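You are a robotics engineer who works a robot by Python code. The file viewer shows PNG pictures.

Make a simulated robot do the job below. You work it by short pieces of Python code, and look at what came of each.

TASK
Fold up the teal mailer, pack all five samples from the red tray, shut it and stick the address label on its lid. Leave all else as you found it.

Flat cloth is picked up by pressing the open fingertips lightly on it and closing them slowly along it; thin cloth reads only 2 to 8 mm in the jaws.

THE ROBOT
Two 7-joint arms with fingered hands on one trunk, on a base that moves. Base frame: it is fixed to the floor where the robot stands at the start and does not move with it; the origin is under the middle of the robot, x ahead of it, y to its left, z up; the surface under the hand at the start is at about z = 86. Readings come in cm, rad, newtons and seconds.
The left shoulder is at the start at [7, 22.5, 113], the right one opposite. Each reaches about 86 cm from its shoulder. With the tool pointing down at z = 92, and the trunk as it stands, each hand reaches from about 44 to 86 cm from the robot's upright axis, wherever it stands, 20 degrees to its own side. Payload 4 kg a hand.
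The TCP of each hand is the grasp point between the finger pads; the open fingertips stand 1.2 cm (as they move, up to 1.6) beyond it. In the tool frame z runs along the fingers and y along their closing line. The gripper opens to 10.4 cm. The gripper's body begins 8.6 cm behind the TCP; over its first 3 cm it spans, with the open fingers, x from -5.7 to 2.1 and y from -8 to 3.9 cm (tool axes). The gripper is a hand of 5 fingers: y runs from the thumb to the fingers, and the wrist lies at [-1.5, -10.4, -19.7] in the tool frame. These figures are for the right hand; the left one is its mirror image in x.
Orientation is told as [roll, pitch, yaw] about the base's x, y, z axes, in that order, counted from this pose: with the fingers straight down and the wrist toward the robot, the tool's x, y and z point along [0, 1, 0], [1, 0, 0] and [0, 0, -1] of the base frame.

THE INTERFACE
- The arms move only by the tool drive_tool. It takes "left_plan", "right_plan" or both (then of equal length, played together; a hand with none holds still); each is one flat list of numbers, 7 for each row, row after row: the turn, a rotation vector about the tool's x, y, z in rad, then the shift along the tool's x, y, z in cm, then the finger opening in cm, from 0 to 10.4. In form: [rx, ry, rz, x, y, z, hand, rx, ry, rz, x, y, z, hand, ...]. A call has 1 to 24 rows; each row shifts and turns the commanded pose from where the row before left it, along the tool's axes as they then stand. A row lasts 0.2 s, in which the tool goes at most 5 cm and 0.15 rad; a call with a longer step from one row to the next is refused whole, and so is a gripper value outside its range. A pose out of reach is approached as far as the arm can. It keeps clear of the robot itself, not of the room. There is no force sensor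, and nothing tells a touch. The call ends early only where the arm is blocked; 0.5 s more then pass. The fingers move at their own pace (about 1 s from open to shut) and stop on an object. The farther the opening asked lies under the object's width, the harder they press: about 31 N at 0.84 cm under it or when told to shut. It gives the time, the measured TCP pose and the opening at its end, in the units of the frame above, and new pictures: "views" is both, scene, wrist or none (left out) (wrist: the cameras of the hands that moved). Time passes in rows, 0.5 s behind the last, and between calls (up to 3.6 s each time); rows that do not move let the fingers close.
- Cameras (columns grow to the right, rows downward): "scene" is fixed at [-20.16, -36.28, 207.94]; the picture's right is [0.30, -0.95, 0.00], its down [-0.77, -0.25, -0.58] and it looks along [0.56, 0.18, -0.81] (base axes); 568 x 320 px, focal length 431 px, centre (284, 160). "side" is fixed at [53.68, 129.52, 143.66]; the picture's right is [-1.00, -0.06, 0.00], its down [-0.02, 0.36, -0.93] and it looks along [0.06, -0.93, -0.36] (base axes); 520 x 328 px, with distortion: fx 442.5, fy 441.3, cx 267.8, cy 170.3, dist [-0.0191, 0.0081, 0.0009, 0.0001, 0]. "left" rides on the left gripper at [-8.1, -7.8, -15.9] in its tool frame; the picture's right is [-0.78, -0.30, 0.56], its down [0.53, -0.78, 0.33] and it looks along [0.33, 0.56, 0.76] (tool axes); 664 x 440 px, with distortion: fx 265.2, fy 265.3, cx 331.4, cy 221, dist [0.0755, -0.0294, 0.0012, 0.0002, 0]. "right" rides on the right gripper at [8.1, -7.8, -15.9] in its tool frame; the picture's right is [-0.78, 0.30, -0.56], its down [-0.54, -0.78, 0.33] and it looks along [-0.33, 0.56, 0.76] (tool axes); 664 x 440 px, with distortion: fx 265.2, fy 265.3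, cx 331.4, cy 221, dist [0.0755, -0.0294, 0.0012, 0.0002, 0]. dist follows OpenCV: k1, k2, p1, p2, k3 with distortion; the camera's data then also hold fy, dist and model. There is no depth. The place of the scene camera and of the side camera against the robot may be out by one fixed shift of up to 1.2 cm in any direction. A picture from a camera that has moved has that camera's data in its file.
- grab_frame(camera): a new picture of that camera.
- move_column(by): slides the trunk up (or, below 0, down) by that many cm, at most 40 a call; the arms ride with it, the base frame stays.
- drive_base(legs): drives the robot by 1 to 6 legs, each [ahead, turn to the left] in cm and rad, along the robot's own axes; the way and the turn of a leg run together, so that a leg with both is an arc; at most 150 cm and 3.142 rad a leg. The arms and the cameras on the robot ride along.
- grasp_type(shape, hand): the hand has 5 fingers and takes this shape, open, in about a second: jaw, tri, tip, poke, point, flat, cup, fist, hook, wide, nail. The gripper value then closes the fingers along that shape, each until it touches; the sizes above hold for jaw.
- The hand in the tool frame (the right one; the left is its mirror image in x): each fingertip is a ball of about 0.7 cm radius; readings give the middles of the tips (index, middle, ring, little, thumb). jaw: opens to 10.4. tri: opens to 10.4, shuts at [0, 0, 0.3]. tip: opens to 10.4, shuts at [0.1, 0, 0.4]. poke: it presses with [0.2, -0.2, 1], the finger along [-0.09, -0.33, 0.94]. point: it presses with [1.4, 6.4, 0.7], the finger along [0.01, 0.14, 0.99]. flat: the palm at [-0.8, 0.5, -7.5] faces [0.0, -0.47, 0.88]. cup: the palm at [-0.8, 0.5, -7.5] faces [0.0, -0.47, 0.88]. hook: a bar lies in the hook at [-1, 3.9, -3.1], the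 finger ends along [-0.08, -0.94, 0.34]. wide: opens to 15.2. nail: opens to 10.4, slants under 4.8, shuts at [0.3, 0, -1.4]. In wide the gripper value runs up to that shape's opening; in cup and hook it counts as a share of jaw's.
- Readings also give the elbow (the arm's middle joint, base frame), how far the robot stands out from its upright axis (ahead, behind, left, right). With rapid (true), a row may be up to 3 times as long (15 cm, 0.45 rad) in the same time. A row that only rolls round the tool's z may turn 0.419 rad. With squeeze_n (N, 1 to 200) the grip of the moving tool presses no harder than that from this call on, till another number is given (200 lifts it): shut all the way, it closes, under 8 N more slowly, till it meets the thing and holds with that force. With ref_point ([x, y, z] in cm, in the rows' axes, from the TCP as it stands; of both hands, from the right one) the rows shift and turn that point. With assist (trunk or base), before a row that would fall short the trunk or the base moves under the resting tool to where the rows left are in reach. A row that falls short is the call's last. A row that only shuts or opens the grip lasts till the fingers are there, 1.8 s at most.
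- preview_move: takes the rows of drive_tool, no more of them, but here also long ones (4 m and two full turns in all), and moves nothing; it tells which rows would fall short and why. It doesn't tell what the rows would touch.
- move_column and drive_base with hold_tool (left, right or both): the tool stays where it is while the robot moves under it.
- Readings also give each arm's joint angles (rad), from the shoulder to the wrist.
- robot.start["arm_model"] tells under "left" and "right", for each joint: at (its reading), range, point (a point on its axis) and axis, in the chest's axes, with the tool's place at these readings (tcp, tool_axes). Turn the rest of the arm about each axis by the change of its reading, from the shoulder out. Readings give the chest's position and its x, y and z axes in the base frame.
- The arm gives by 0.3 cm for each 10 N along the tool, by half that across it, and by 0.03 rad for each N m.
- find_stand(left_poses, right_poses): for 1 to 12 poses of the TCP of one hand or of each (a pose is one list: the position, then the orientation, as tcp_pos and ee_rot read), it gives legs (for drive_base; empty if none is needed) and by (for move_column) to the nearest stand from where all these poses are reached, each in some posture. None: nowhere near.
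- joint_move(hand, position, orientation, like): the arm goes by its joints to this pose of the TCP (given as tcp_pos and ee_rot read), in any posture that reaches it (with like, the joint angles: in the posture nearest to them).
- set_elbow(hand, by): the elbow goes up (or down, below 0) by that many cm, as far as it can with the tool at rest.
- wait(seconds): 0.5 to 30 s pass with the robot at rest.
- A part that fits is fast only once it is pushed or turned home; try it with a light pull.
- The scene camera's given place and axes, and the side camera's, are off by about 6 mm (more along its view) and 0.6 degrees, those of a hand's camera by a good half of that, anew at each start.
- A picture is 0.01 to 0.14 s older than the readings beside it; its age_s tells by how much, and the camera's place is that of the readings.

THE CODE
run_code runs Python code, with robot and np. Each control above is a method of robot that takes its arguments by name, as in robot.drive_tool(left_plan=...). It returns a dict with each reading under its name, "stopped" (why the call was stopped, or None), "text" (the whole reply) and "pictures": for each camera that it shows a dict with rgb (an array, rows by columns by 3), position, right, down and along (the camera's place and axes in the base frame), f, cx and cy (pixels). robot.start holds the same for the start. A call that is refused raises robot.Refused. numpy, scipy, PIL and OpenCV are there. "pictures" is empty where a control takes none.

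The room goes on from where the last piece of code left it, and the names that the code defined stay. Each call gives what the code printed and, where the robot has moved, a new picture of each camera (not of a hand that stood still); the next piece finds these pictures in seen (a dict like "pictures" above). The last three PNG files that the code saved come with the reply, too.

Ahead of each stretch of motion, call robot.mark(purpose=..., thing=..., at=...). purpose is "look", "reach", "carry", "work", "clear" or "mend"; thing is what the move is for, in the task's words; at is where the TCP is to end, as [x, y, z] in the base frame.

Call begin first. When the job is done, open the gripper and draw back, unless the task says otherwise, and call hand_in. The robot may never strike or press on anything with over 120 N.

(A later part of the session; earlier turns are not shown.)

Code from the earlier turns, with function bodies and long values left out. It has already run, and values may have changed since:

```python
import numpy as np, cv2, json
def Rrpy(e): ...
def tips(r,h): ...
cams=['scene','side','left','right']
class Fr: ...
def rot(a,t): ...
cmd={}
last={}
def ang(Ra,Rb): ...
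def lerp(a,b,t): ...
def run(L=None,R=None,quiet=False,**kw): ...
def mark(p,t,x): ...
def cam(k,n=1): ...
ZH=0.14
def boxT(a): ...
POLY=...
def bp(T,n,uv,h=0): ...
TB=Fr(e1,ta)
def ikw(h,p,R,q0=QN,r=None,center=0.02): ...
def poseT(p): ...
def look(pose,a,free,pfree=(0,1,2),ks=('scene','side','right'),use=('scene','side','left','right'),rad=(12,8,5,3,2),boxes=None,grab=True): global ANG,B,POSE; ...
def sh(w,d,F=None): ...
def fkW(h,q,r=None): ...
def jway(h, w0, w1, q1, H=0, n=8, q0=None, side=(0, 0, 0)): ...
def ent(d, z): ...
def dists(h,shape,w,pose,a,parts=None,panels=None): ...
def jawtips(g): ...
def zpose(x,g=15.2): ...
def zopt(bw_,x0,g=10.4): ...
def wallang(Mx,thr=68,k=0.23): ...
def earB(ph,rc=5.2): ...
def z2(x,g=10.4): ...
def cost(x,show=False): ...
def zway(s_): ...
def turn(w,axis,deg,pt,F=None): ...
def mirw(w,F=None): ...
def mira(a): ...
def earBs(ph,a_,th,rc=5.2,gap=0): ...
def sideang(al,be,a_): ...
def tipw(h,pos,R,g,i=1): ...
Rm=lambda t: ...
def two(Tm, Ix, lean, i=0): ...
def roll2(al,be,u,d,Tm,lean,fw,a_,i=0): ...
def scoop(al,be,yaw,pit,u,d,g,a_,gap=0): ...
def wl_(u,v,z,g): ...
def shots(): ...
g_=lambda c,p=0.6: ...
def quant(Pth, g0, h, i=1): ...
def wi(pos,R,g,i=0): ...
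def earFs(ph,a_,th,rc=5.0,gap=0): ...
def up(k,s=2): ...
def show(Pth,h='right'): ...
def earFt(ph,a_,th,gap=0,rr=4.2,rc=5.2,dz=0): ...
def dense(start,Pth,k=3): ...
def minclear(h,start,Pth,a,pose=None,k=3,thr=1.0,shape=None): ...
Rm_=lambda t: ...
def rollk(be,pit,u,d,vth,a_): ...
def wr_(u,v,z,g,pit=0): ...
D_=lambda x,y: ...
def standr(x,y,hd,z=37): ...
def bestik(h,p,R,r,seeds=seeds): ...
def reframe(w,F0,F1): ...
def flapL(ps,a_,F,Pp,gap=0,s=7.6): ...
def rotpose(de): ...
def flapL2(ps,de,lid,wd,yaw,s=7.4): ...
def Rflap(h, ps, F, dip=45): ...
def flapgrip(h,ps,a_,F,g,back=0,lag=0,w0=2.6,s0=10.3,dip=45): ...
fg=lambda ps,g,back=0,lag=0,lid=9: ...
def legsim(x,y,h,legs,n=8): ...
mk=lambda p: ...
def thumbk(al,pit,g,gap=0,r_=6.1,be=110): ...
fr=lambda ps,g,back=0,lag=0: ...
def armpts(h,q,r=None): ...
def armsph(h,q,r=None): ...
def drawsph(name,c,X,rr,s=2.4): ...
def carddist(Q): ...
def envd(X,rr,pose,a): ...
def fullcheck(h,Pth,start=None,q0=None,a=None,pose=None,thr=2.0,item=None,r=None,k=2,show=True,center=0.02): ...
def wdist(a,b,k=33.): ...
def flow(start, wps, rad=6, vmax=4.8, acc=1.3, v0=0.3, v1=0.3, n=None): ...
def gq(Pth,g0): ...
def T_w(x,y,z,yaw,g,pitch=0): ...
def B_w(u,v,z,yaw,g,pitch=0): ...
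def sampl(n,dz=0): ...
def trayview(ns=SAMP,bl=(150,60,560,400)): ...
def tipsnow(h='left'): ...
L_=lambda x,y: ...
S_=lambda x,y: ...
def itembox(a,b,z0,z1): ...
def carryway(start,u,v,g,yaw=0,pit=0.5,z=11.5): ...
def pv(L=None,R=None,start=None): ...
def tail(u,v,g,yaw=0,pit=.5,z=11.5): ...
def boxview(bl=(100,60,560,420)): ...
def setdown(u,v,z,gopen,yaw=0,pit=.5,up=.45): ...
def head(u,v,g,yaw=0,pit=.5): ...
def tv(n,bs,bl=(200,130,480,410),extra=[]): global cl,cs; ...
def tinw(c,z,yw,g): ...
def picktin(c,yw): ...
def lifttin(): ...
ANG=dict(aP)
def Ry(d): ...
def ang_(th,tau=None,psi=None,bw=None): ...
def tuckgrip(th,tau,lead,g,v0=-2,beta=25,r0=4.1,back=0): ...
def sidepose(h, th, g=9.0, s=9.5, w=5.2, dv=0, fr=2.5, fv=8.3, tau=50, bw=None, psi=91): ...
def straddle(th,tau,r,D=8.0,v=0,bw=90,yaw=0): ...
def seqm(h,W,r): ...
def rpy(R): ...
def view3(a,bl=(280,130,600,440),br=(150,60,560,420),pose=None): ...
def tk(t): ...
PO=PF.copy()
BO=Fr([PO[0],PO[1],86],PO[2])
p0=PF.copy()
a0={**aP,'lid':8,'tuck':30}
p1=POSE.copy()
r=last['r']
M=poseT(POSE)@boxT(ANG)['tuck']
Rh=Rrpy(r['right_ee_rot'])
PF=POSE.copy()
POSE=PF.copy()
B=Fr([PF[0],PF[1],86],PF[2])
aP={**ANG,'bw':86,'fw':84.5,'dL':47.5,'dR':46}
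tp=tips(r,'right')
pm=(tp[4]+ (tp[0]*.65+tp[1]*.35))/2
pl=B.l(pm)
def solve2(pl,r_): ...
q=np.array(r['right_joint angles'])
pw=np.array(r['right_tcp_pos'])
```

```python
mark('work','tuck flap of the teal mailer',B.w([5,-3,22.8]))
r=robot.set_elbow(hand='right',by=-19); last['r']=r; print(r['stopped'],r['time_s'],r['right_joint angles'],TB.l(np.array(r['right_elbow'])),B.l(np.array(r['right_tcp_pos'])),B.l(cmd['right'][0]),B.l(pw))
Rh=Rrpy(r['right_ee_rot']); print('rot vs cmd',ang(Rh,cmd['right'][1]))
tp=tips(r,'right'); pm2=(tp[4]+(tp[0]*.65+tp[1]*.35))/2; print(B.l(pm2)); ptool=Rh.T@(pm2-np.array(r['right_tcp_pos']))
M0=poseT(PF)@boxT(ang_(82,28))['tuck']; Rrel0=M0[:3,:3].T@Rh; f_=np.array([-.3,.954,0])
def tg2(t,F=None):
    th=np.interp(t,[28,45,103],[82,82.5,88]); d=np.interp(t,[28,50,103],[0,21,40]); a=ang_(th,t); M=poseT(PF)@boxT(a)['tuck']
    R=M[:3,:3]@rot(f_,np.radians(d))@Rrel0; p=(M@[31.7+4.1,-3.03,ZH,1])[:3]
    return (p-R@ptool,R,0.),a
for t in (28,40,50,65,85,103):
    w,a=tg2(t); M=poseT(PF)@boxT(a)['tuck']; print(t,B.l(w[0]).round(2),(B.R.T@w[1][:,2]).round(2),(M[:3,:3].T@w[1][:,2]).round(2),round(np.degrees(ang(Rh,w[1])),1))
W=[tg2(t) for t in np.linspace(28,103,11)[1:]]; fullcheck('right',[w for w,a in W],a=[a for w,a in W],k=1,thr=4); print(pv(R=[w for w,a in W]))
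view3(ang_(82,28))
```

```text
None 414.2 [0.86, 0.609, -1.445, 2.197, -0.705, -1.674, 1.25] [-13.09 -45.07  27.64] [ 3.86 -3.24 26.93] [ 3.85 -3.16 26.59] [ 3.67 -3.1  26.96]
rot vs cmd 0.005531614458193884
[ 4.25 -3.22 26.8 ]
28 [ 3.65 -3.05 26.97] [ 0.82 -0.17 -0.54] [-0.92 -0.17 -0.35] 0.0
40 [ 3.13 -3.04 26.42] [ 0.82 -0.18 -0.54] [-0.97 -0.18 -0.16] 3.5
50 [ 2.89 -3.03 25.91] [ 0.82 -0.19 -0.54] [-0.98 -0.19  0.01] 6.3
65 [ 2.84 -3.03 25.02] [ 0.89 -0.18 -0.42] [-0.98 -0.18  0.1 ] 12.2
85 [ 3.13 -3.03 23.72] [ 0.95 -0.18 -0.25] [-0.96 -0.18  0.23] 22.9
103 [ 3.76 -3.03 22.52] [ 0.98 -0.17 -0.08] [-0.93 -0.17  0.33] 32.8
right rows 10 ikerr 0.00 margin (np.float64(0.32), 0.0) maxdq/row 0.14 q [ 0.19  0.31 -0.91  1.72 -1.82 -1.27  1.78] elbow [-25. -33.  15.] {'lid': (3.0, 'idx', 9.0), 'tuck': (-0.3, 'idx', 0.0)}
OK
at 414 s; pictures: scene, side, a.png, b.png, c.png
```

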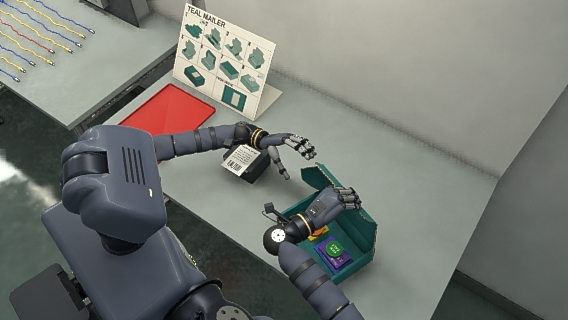

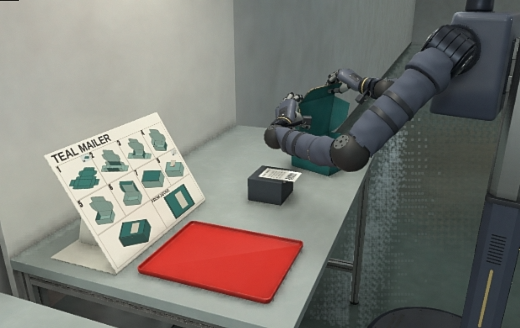

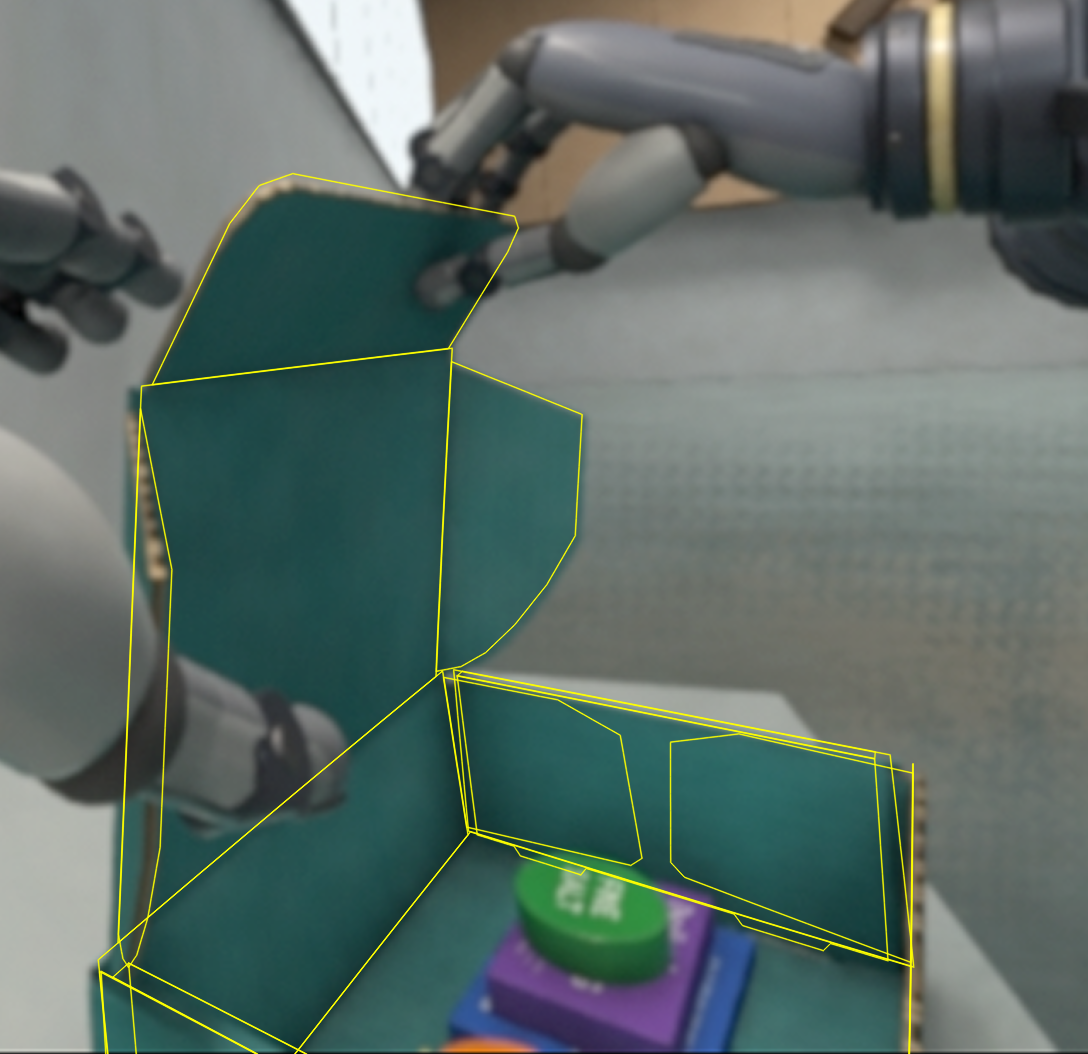

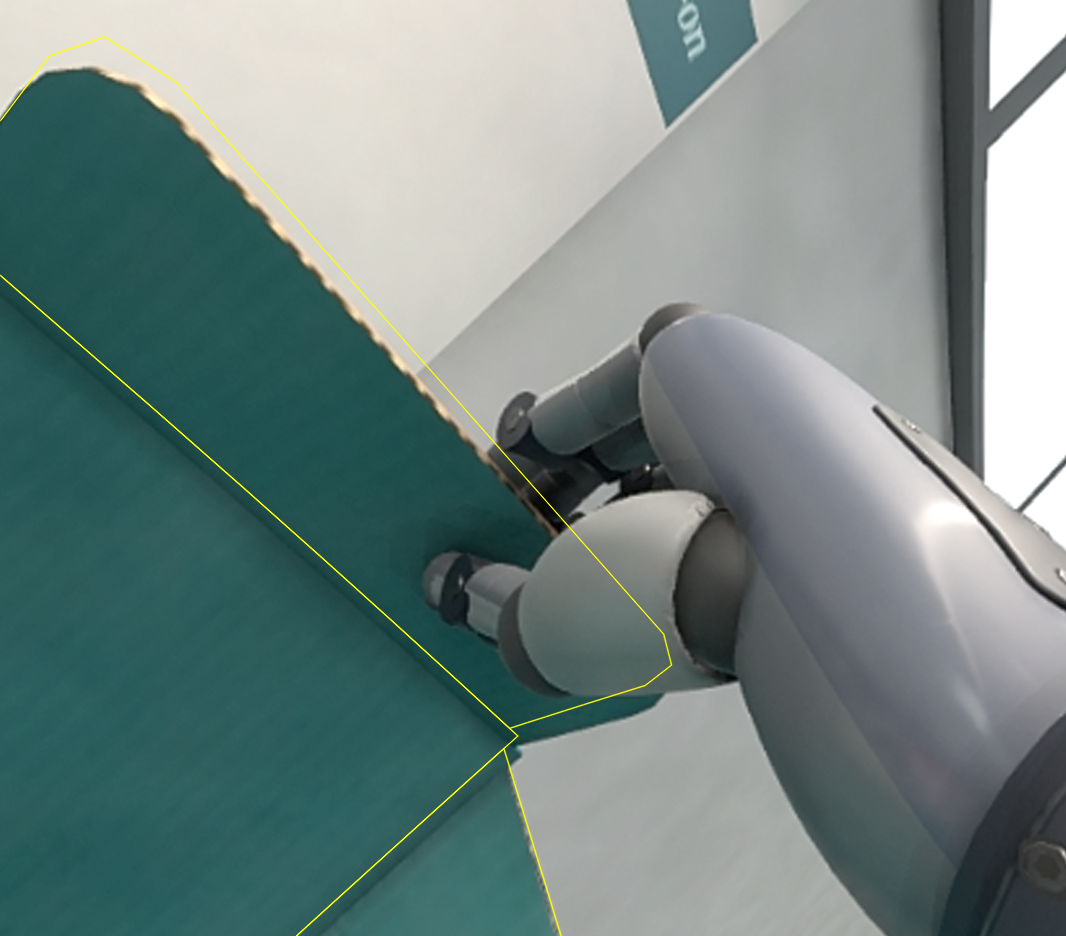

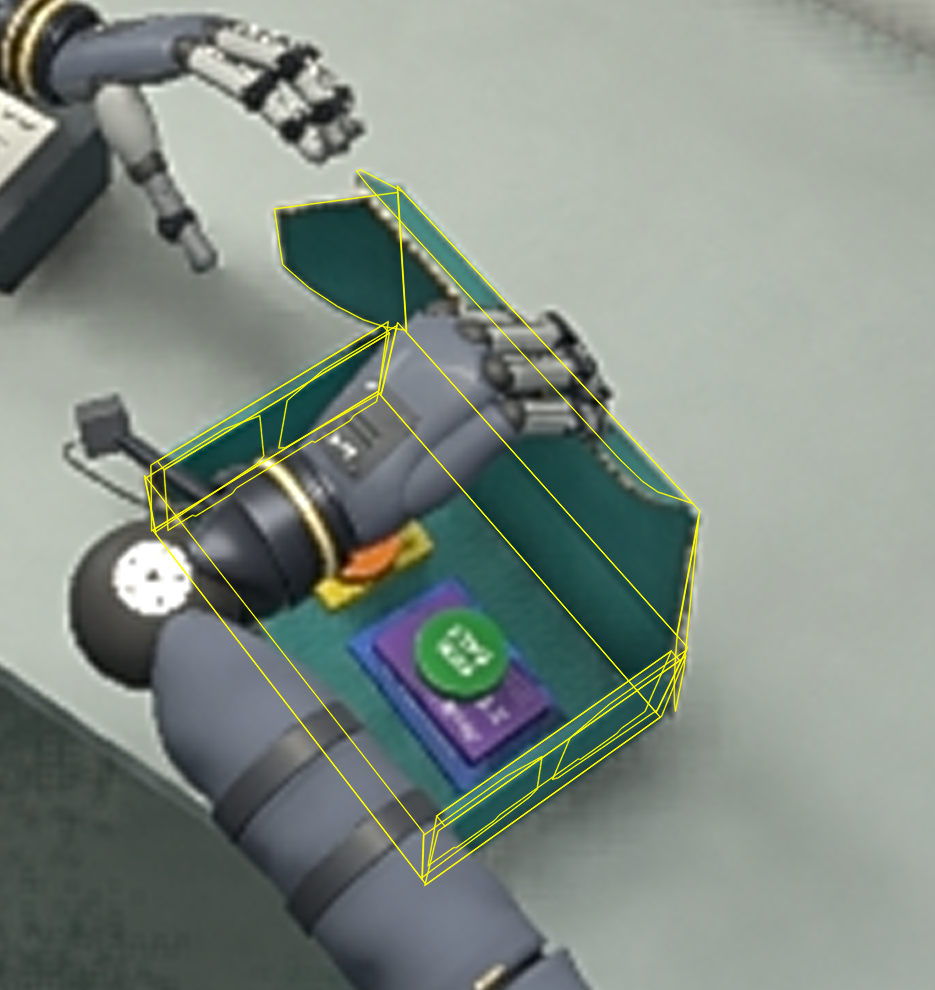

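```python
tl,X=tipsnow('right'); d=(X-tips(last['r'],'right')).mean(0); print('robot aim - measured',d.round(2),'my cmd - measured',(cmd['right'][0]-np.array(last['r']['right_tcp_pos'])).round(2))
if np.linalg.norm(d-(cmd['right'][0]-np.array(last['r']['right_tcp_pos'])))>0.2: cmd['right']=(np.array(last['r']['right_tcp_pos'])+d,Rh,0.); print('resynced')
Wp=[tg2(t) for t in (32,38,45,52,58,63,66)]
r=run(R=[w for w,a in Wp]); print(r['right_fingertips'],TB.l(np.array(r['right_elbow'])))
view3(Wp[-1][1])
```

```text
robot aim - measured [ 0.01  0.1  -0.37] my cmd - measured [ 0.04  0.07 -0.34]
t 416.1
right tcp(B) [ 2.88 -3.11 25.34] err [ 0.03 -0.08  0.38] rot err [-0.   -0.01  0.  ] w 0.0 q [ 0.73  0.54 -1.46  2.08 -1.02 -1.72  1.39]
   tips(B) [[3.57, -2.43, 25.76], [3.32, -4.3, 25.8], [2.69, -5.73, 26.16], [1.29, -7.04, 26.64], [2.89, -3.14, 24.69]]
[[0.73, 0.68, 0.32], [-1.15, 0.58, 0.43], [-2.69, 0.61, -0.02], [-4.24, 0.43, -1.22], [0.03, -0.59, 0.28]] [-14.45 -42.38  24.1 ]
at 416 s; pictures: scene, right, side, a.png, b.png, c.png
```

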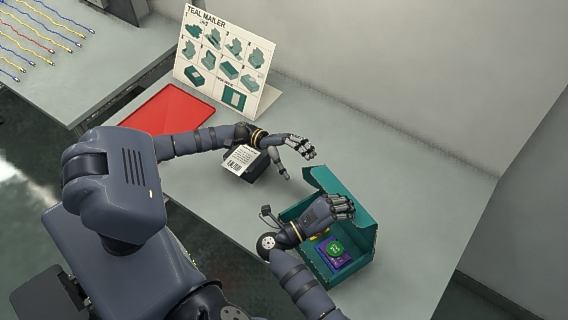

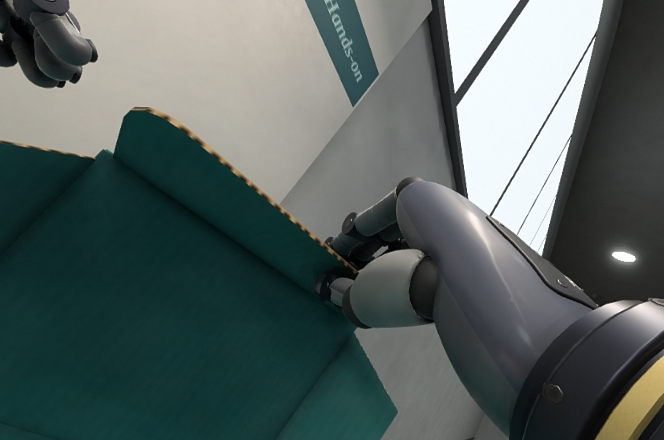

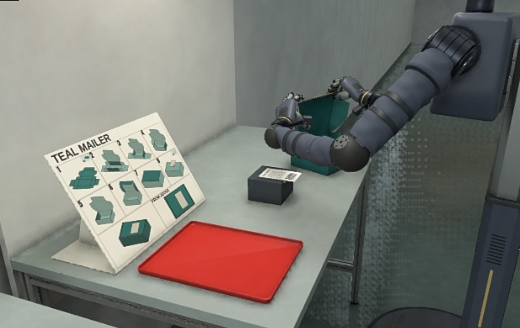

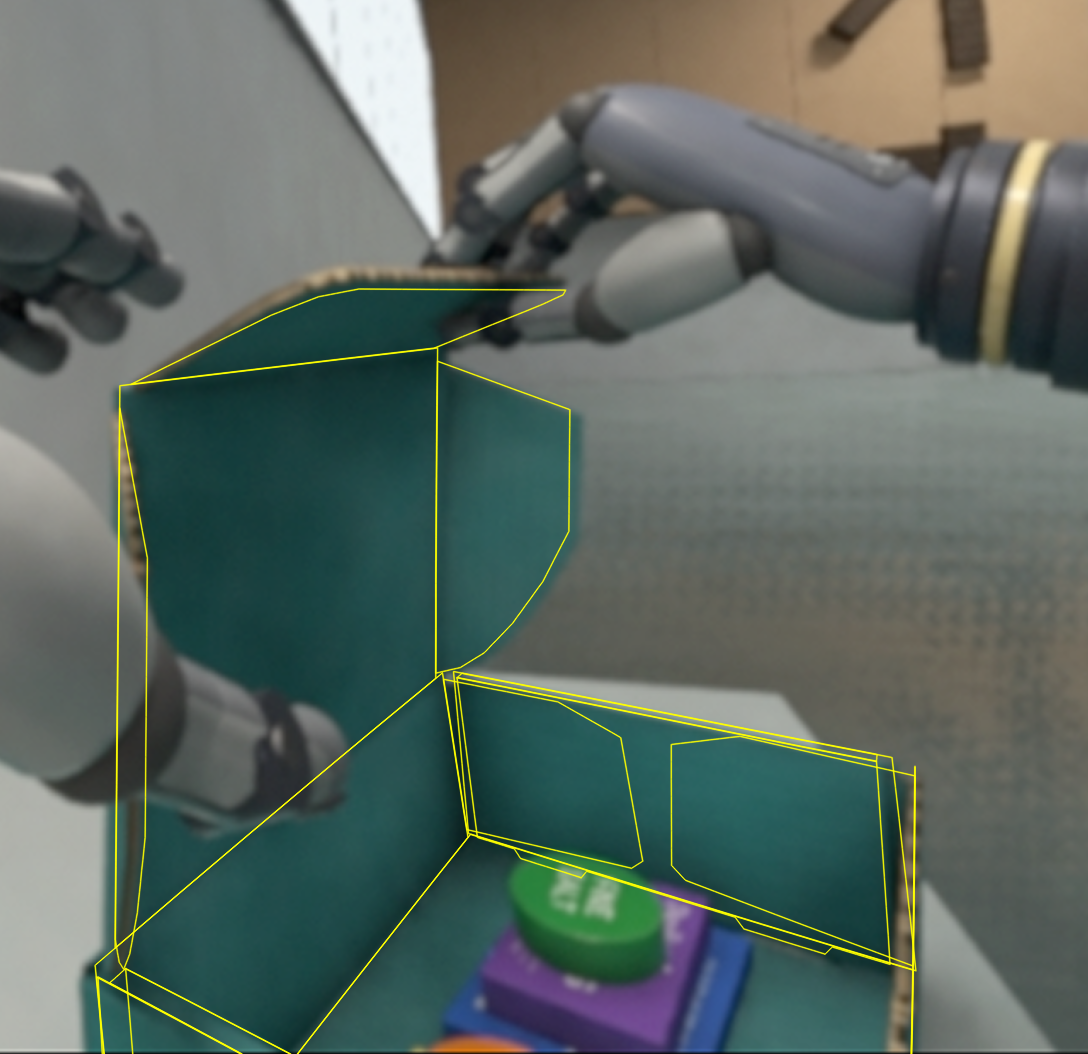

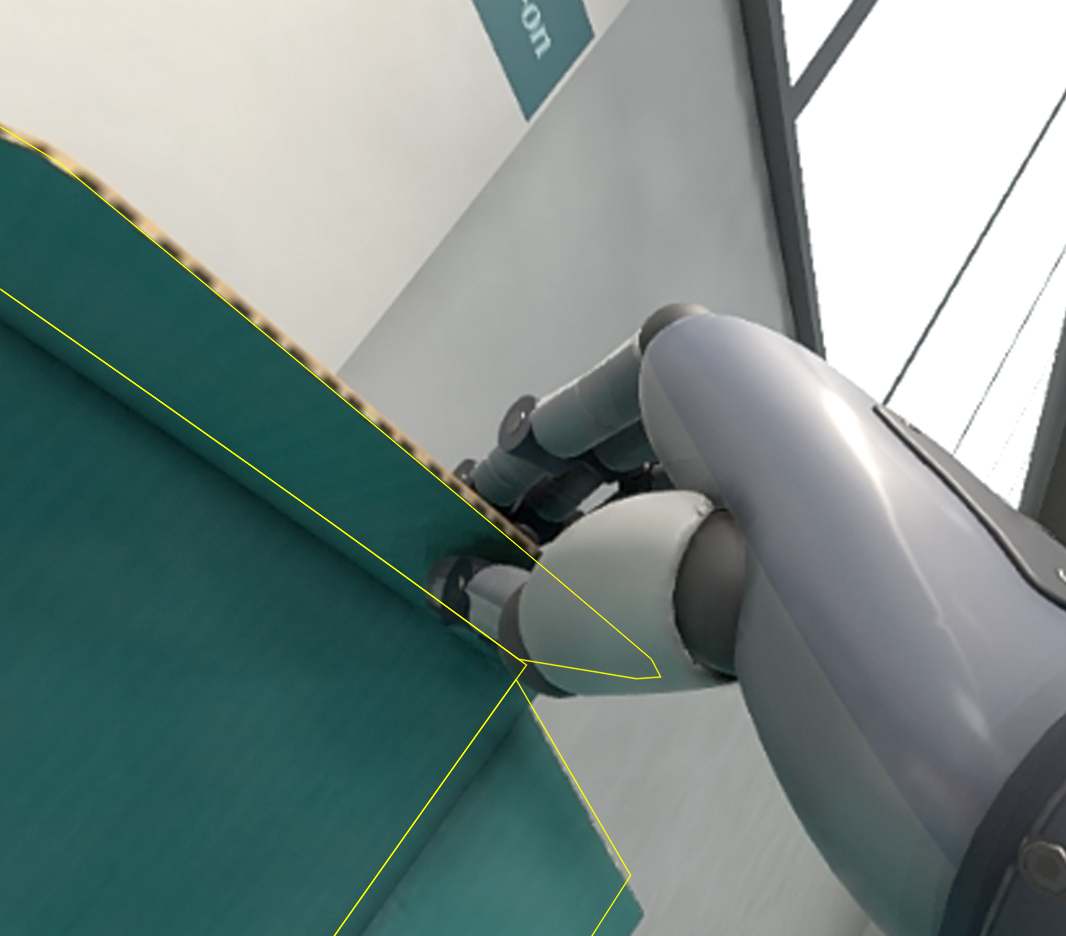

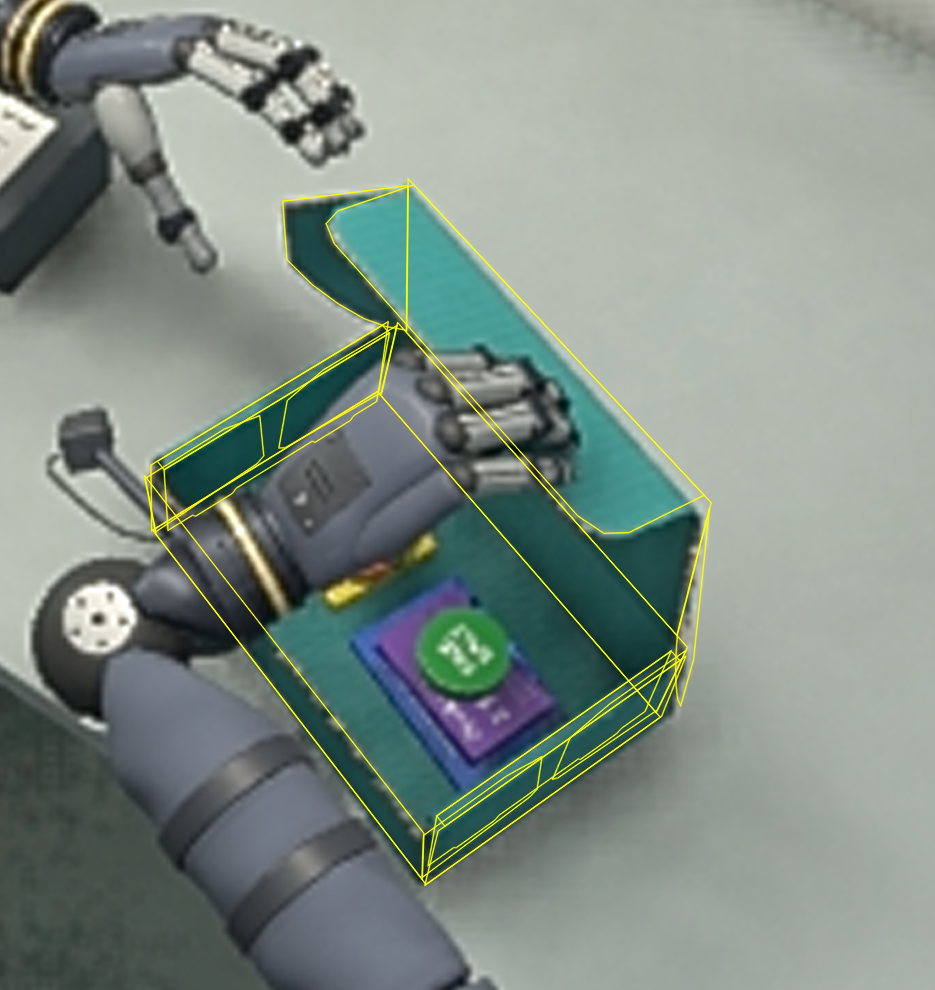

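```python
Wp=[tg2(t) for t in (70,77,85,93,100,105,108)]
fullcheck('right',[w for w,a in Wp],a=[a for w,a in Wp],k=1,thr=4)
r=run(R=[w for w,a in Wp]); print(r['right_fingertips'],TB.l(np.array(r['right_elbow'])))
view3(ang_(87,103))
```

```text
right rows 7 ikerr 0.00 margin (np.float64(0.47), 0.0) maxdq/row 0.15 q [ 0.23  0.3  -0.95  1.63 -1.89 -1.34  1.88] elbow [-24. -33.  15.] {'lid': (3.0, 'idx', 6.0), 'tuck': (-0.2, 'idx', 6.0), 'fw': (3.0, 'wrist', 6.0)}
t 417.8
right tcp(B) [ 3.77 -3.15 22.67] err [-0.1  -0.12  0.53] rot err [-0.   -0.01 -0.  ] w 0.0 q [ 0.62  0.45 -1.48  1.64 -1.53 -1.74  1.82]
   tips(B) [[4.2, -2.51, 23.39], [3.97, -4.33, 23.33], [3.21, -5.92, 23.19], [1.9, -7.01, 22.73], [4.07, -3.14, 22.09]]
[[0.73, 0.68, 0.32], [-1.1, 0.71, 0.4], [-2.8, 0.66, -0.08], [-4.12, 0.28, -1.19], [0.03, -0.59, 0.28]] [-15.85 -39.45  21.09]
at 418 s; pictures: scene, right, side, a.png, b.png, c.png
```

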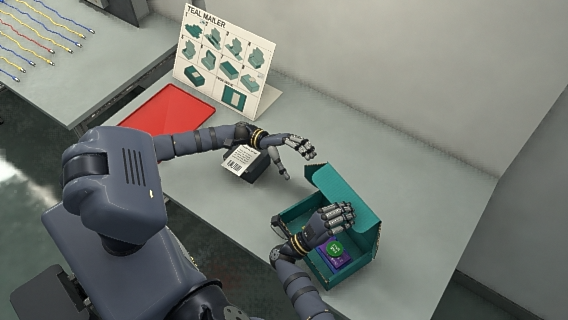

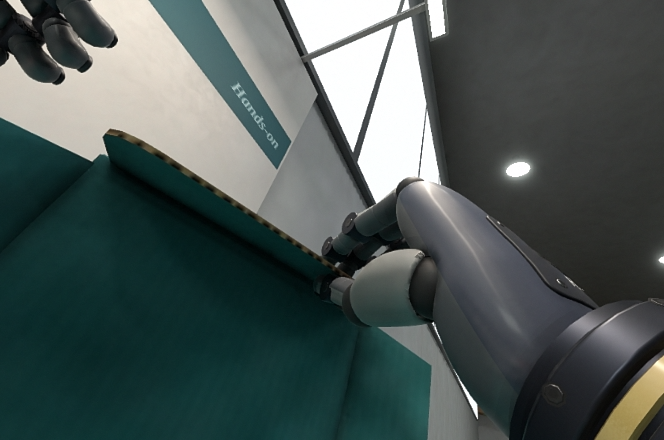

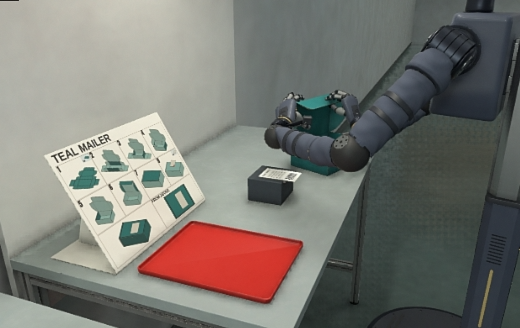

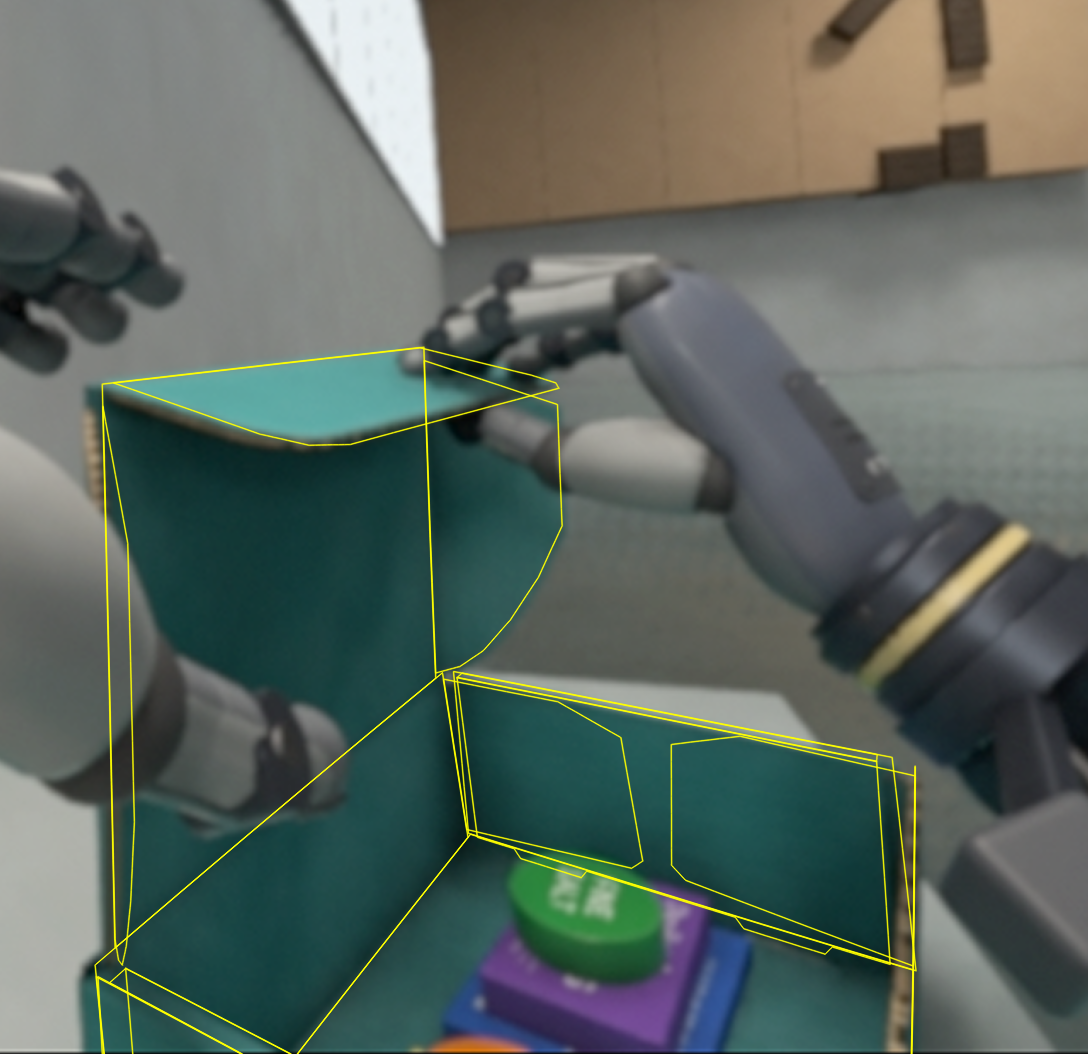

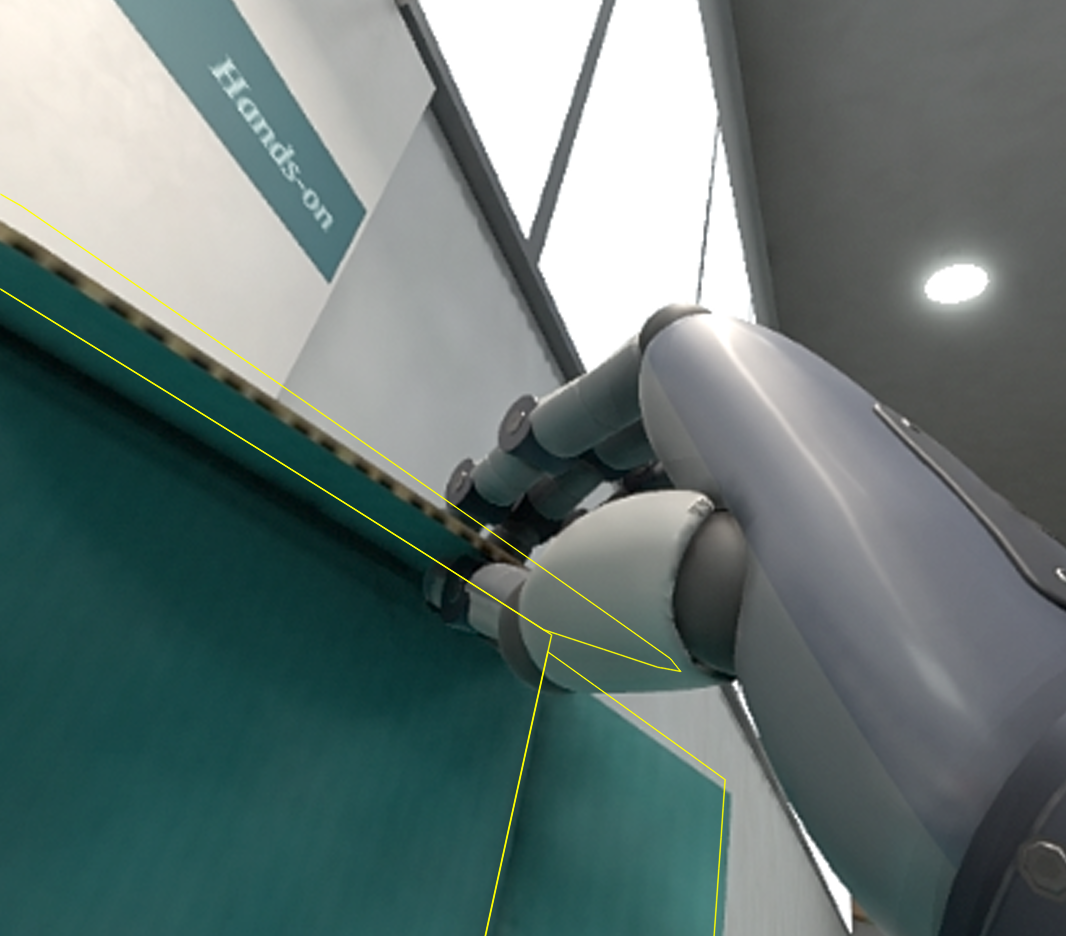

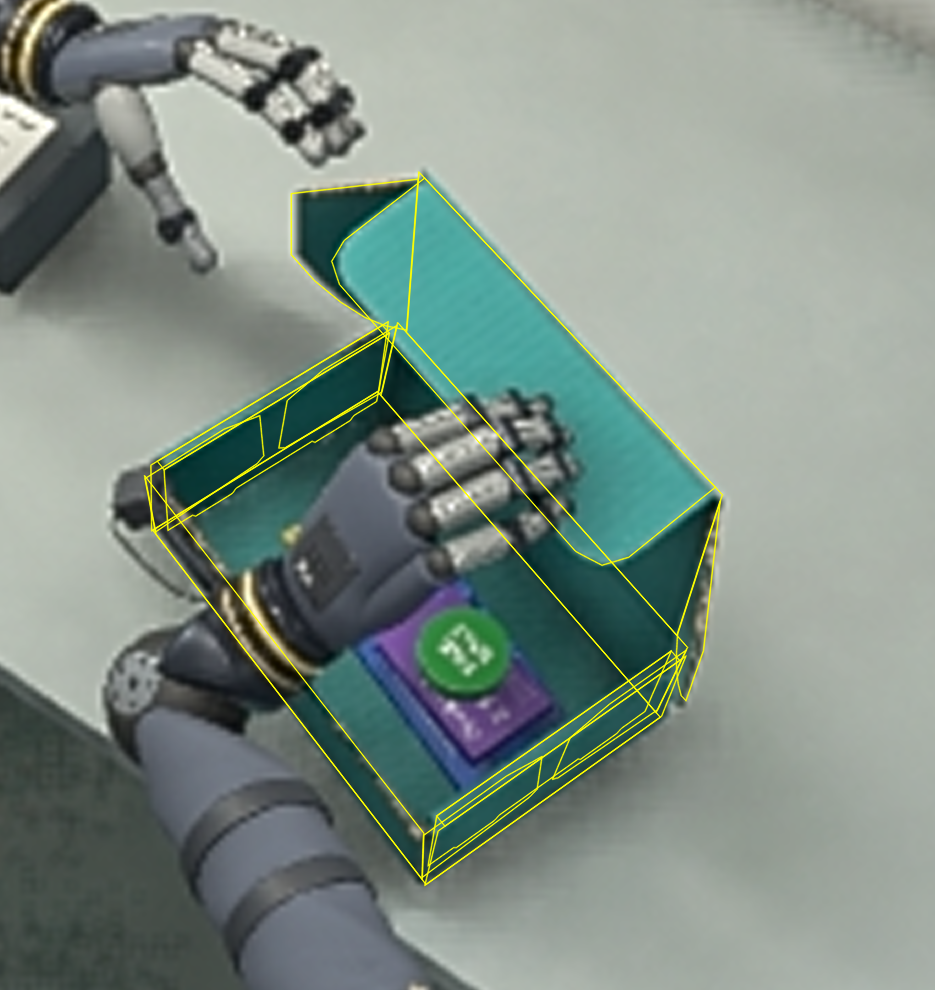

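```python
w=cmd['right']; mark('clear','tuck flap of the teal mailer',B.w([-3,-5,25]))
R1=B.R@Ry(8)@B.R.T@w[1]
Rp=[(w[0],w[1],2.0),(sh(w,[-.2,0,.3])[0],w[1],4.5),(sh(w,[-.6,0,.6])[0],lerp(w,(w[0],R1,0),.2)[1],7.0),(sh(w,[-1.3,0,1])[0],lerp(w,(w[0],R1,0),.4)[1],9.0)]
Rp+=flow(Rp[-1],[(sh(w,[-6.5,-1,2])[0],R1,9.0)],vmax=2.5,v0=1.)
fullcheck('right',Rp[3:],start=Rp[2],a=ang_(88,52),thr=3)
r=run(R=Rp,squeeze_n=200); print(r['right_fingertips'],TB.l(np.array(r['right_elbow'])))
BXS={'scene':((250,130,420,310),5.5),'left':((260,130,620,440),3.2),'right':((0,50,450,440),2.4),'side':((275,60,400,190),8)}
look(PF,ang_(89,52),['lid','tuck','bw','fw','dL','dR'],ks=('left','right','scene'),rad=(10,8,6,4,3,2),boxes=BXS)
```

```text
right rows 5 ikerr 0.00 margin (np.float64(0.54), 4.0) maxdq/row 0.08 q [ 0.04  0.35 -0.92  1.97 -1.83 -1.26  1.62] elbow [-30. -34.  14.] {'tuck': (-0.8, 'ring', -0.5)}
t 420.8
right tcp(B) [-2.68 -3.96 24.02] err [-0.05  0.07 -0.12] rot err [-0. -0.  0.] w 9.17 q [ 0.48  0.53 -1.45  1.97 -1.54 -1.73  1.58]
   tips(B) [[-1.61, -3.68, 29.15], [-1.86, -5.29, 29.06], [-2.49, -6.87, 29.19], [-4.32, -8.12, 29.13], [-3.0, -3.77, 18.74]]
[[0.59, 5.2, 0.33], [-1.04, 5.16, 0.37], [-2.7, 5.29, 0.0], [-4.25, 5.06, -1.57], [-0.01, -5.28, 0.34]] [-20.11 -41.01  19.62]
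pose [ 40.46 -30.98  -0.67   0.     0.     0.  ] yaw -38.3 TB [ 15.22 -19.07   0.  ] {'lid': '10.5+-1.5', 'tuck': '53.2+-1.0', 'bw': '81.1+-1.0', 'fw': '93.5+-1.6', 'dL': '51.7+-1.7', 'dR': '51.1+-1.1'} n [189, 83, 84, 26] med 0.35
at 421 s; pictures: scene, right, side, a.png, b.png, c.png
```

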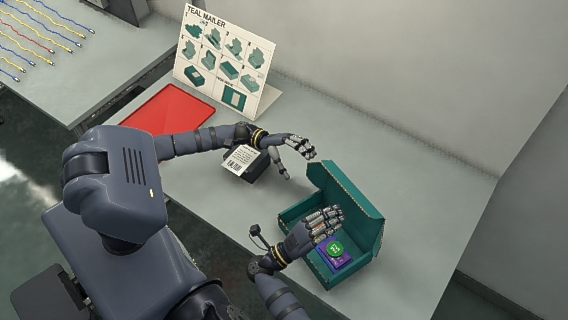

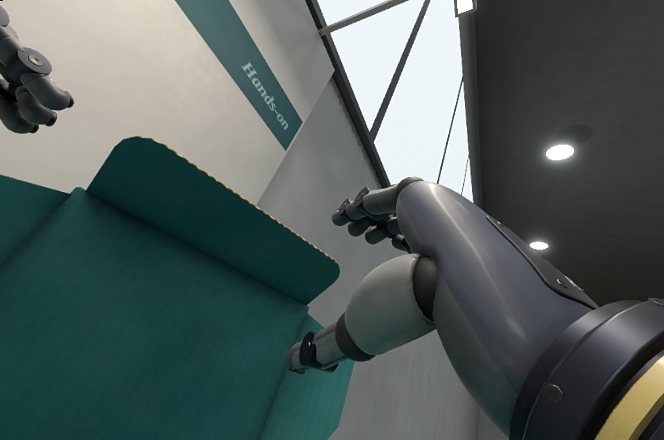

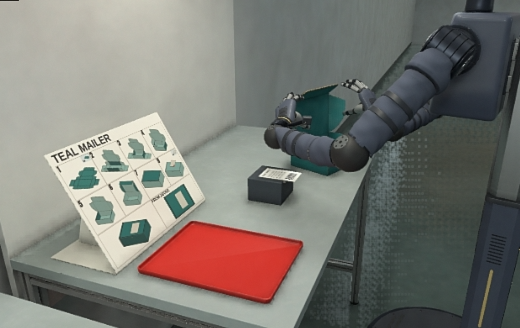

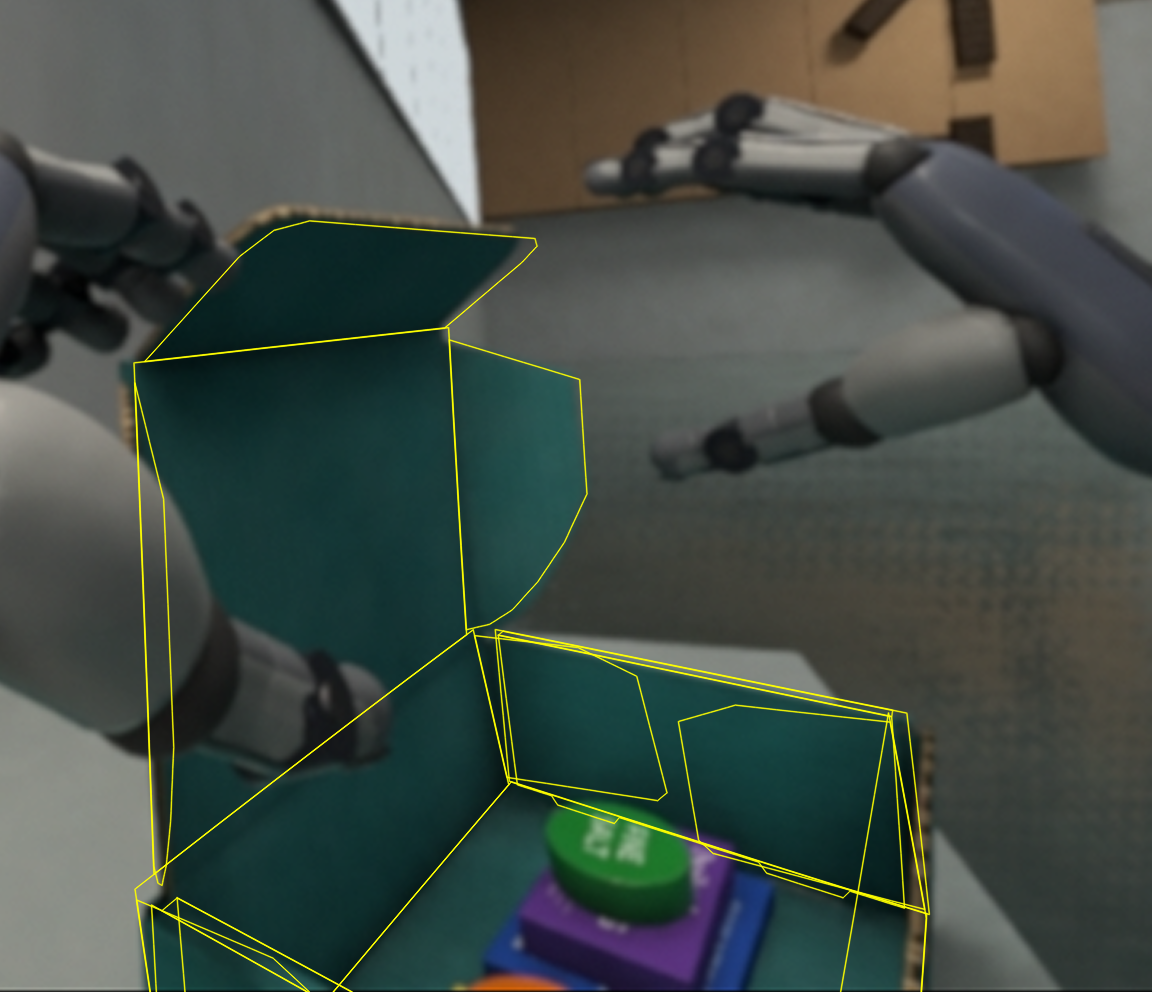

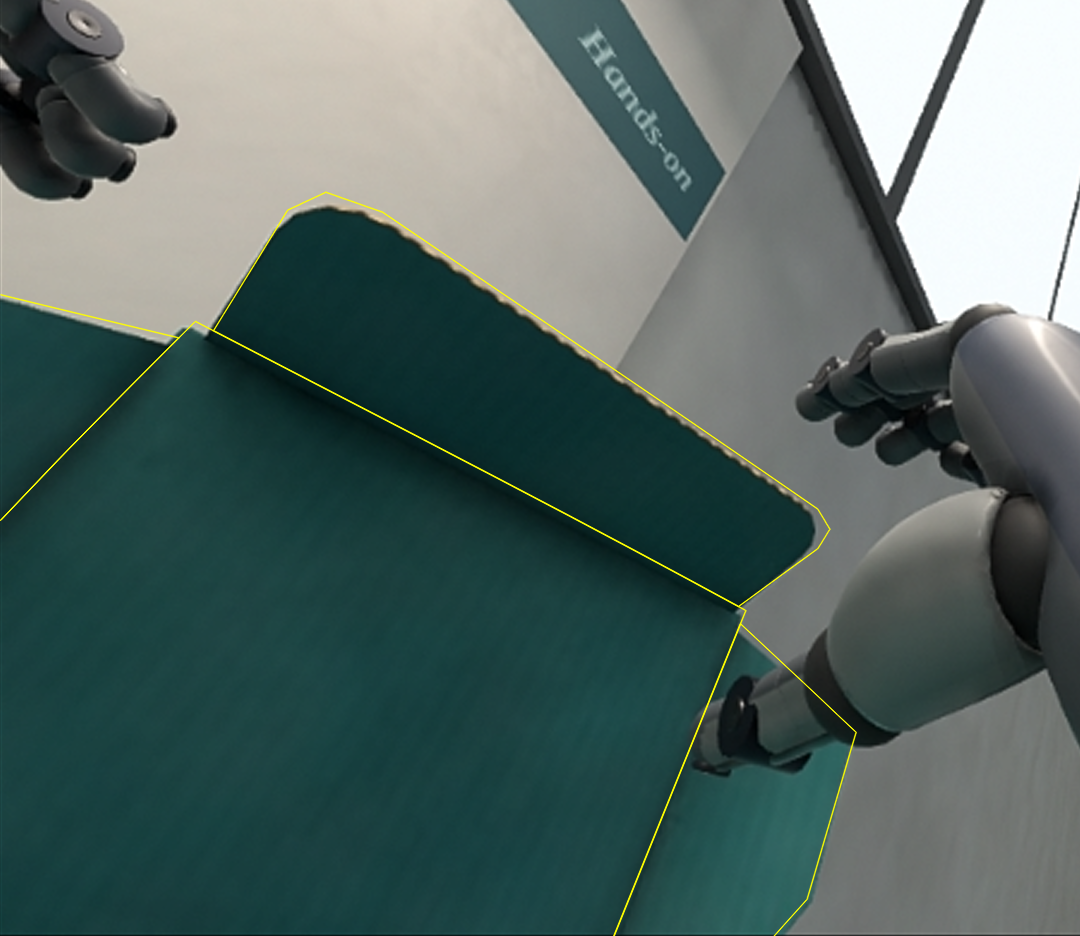

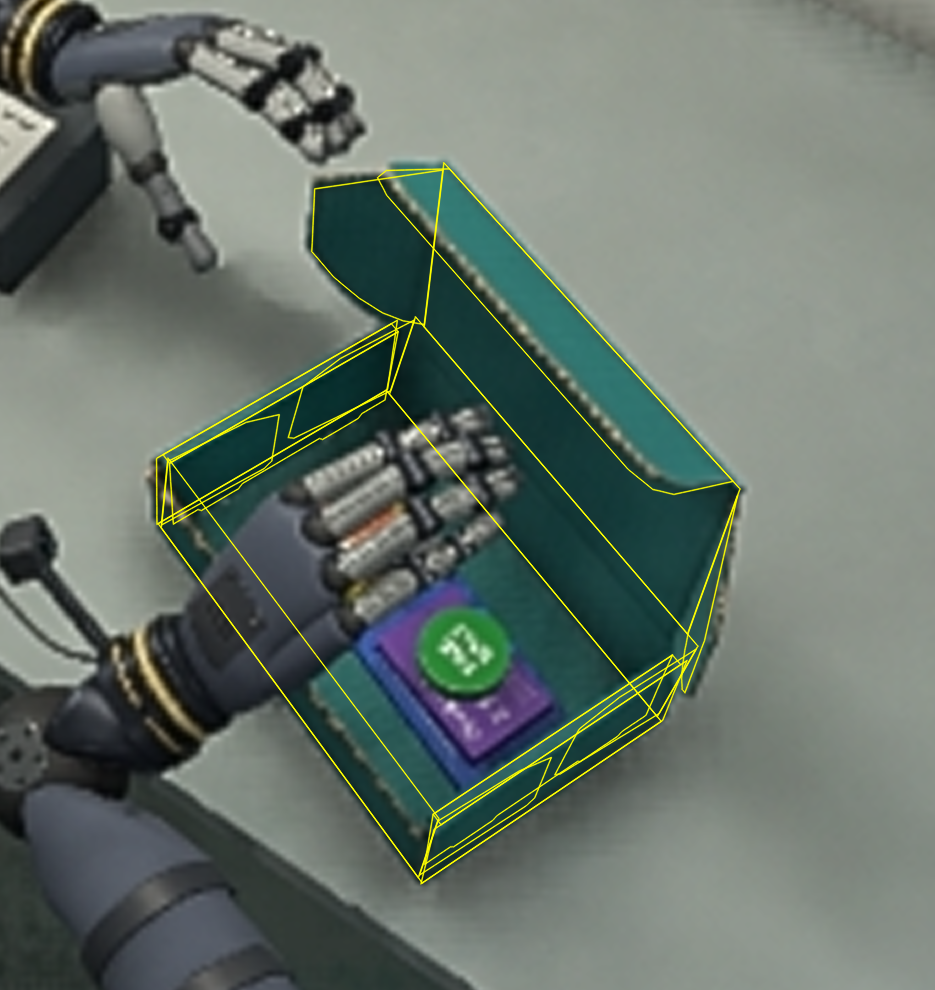

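```python
POLY['tuck']=[(31.7,-11),(36.6,-11),(37.9,-10.4),(38.5,-9.1),(38.5,9.1),(37.9,10.4),(36.6,11),(31.7,11)]
p1=PF.copy(); p1[2]-=0.012
look(p1,{**aP,'fw':85,'bw':86,'lid':3.5,'tuck':49,'dL':48,'dR':47},['lid','tuck','dL','dR'],ks=('left','side','scene'),rad=(4,3,2,2),boxes=BXS,grab=False)
```

```text
pose [ 40.56 -31.04  -0.66   0.     0.     0.  ] yaw -38.1 TB [ 15.34 -19.11   0.  ] {'lid': '3.9+-0.3', 'tuck': '54.9+-0.8', 'dL': '49.2+-1.3', 'dR': '49.9+-1.2'} n [184, 83, 104, 11] med 0.4
at 421 s; pictures: a.png, b.png, c.png
```

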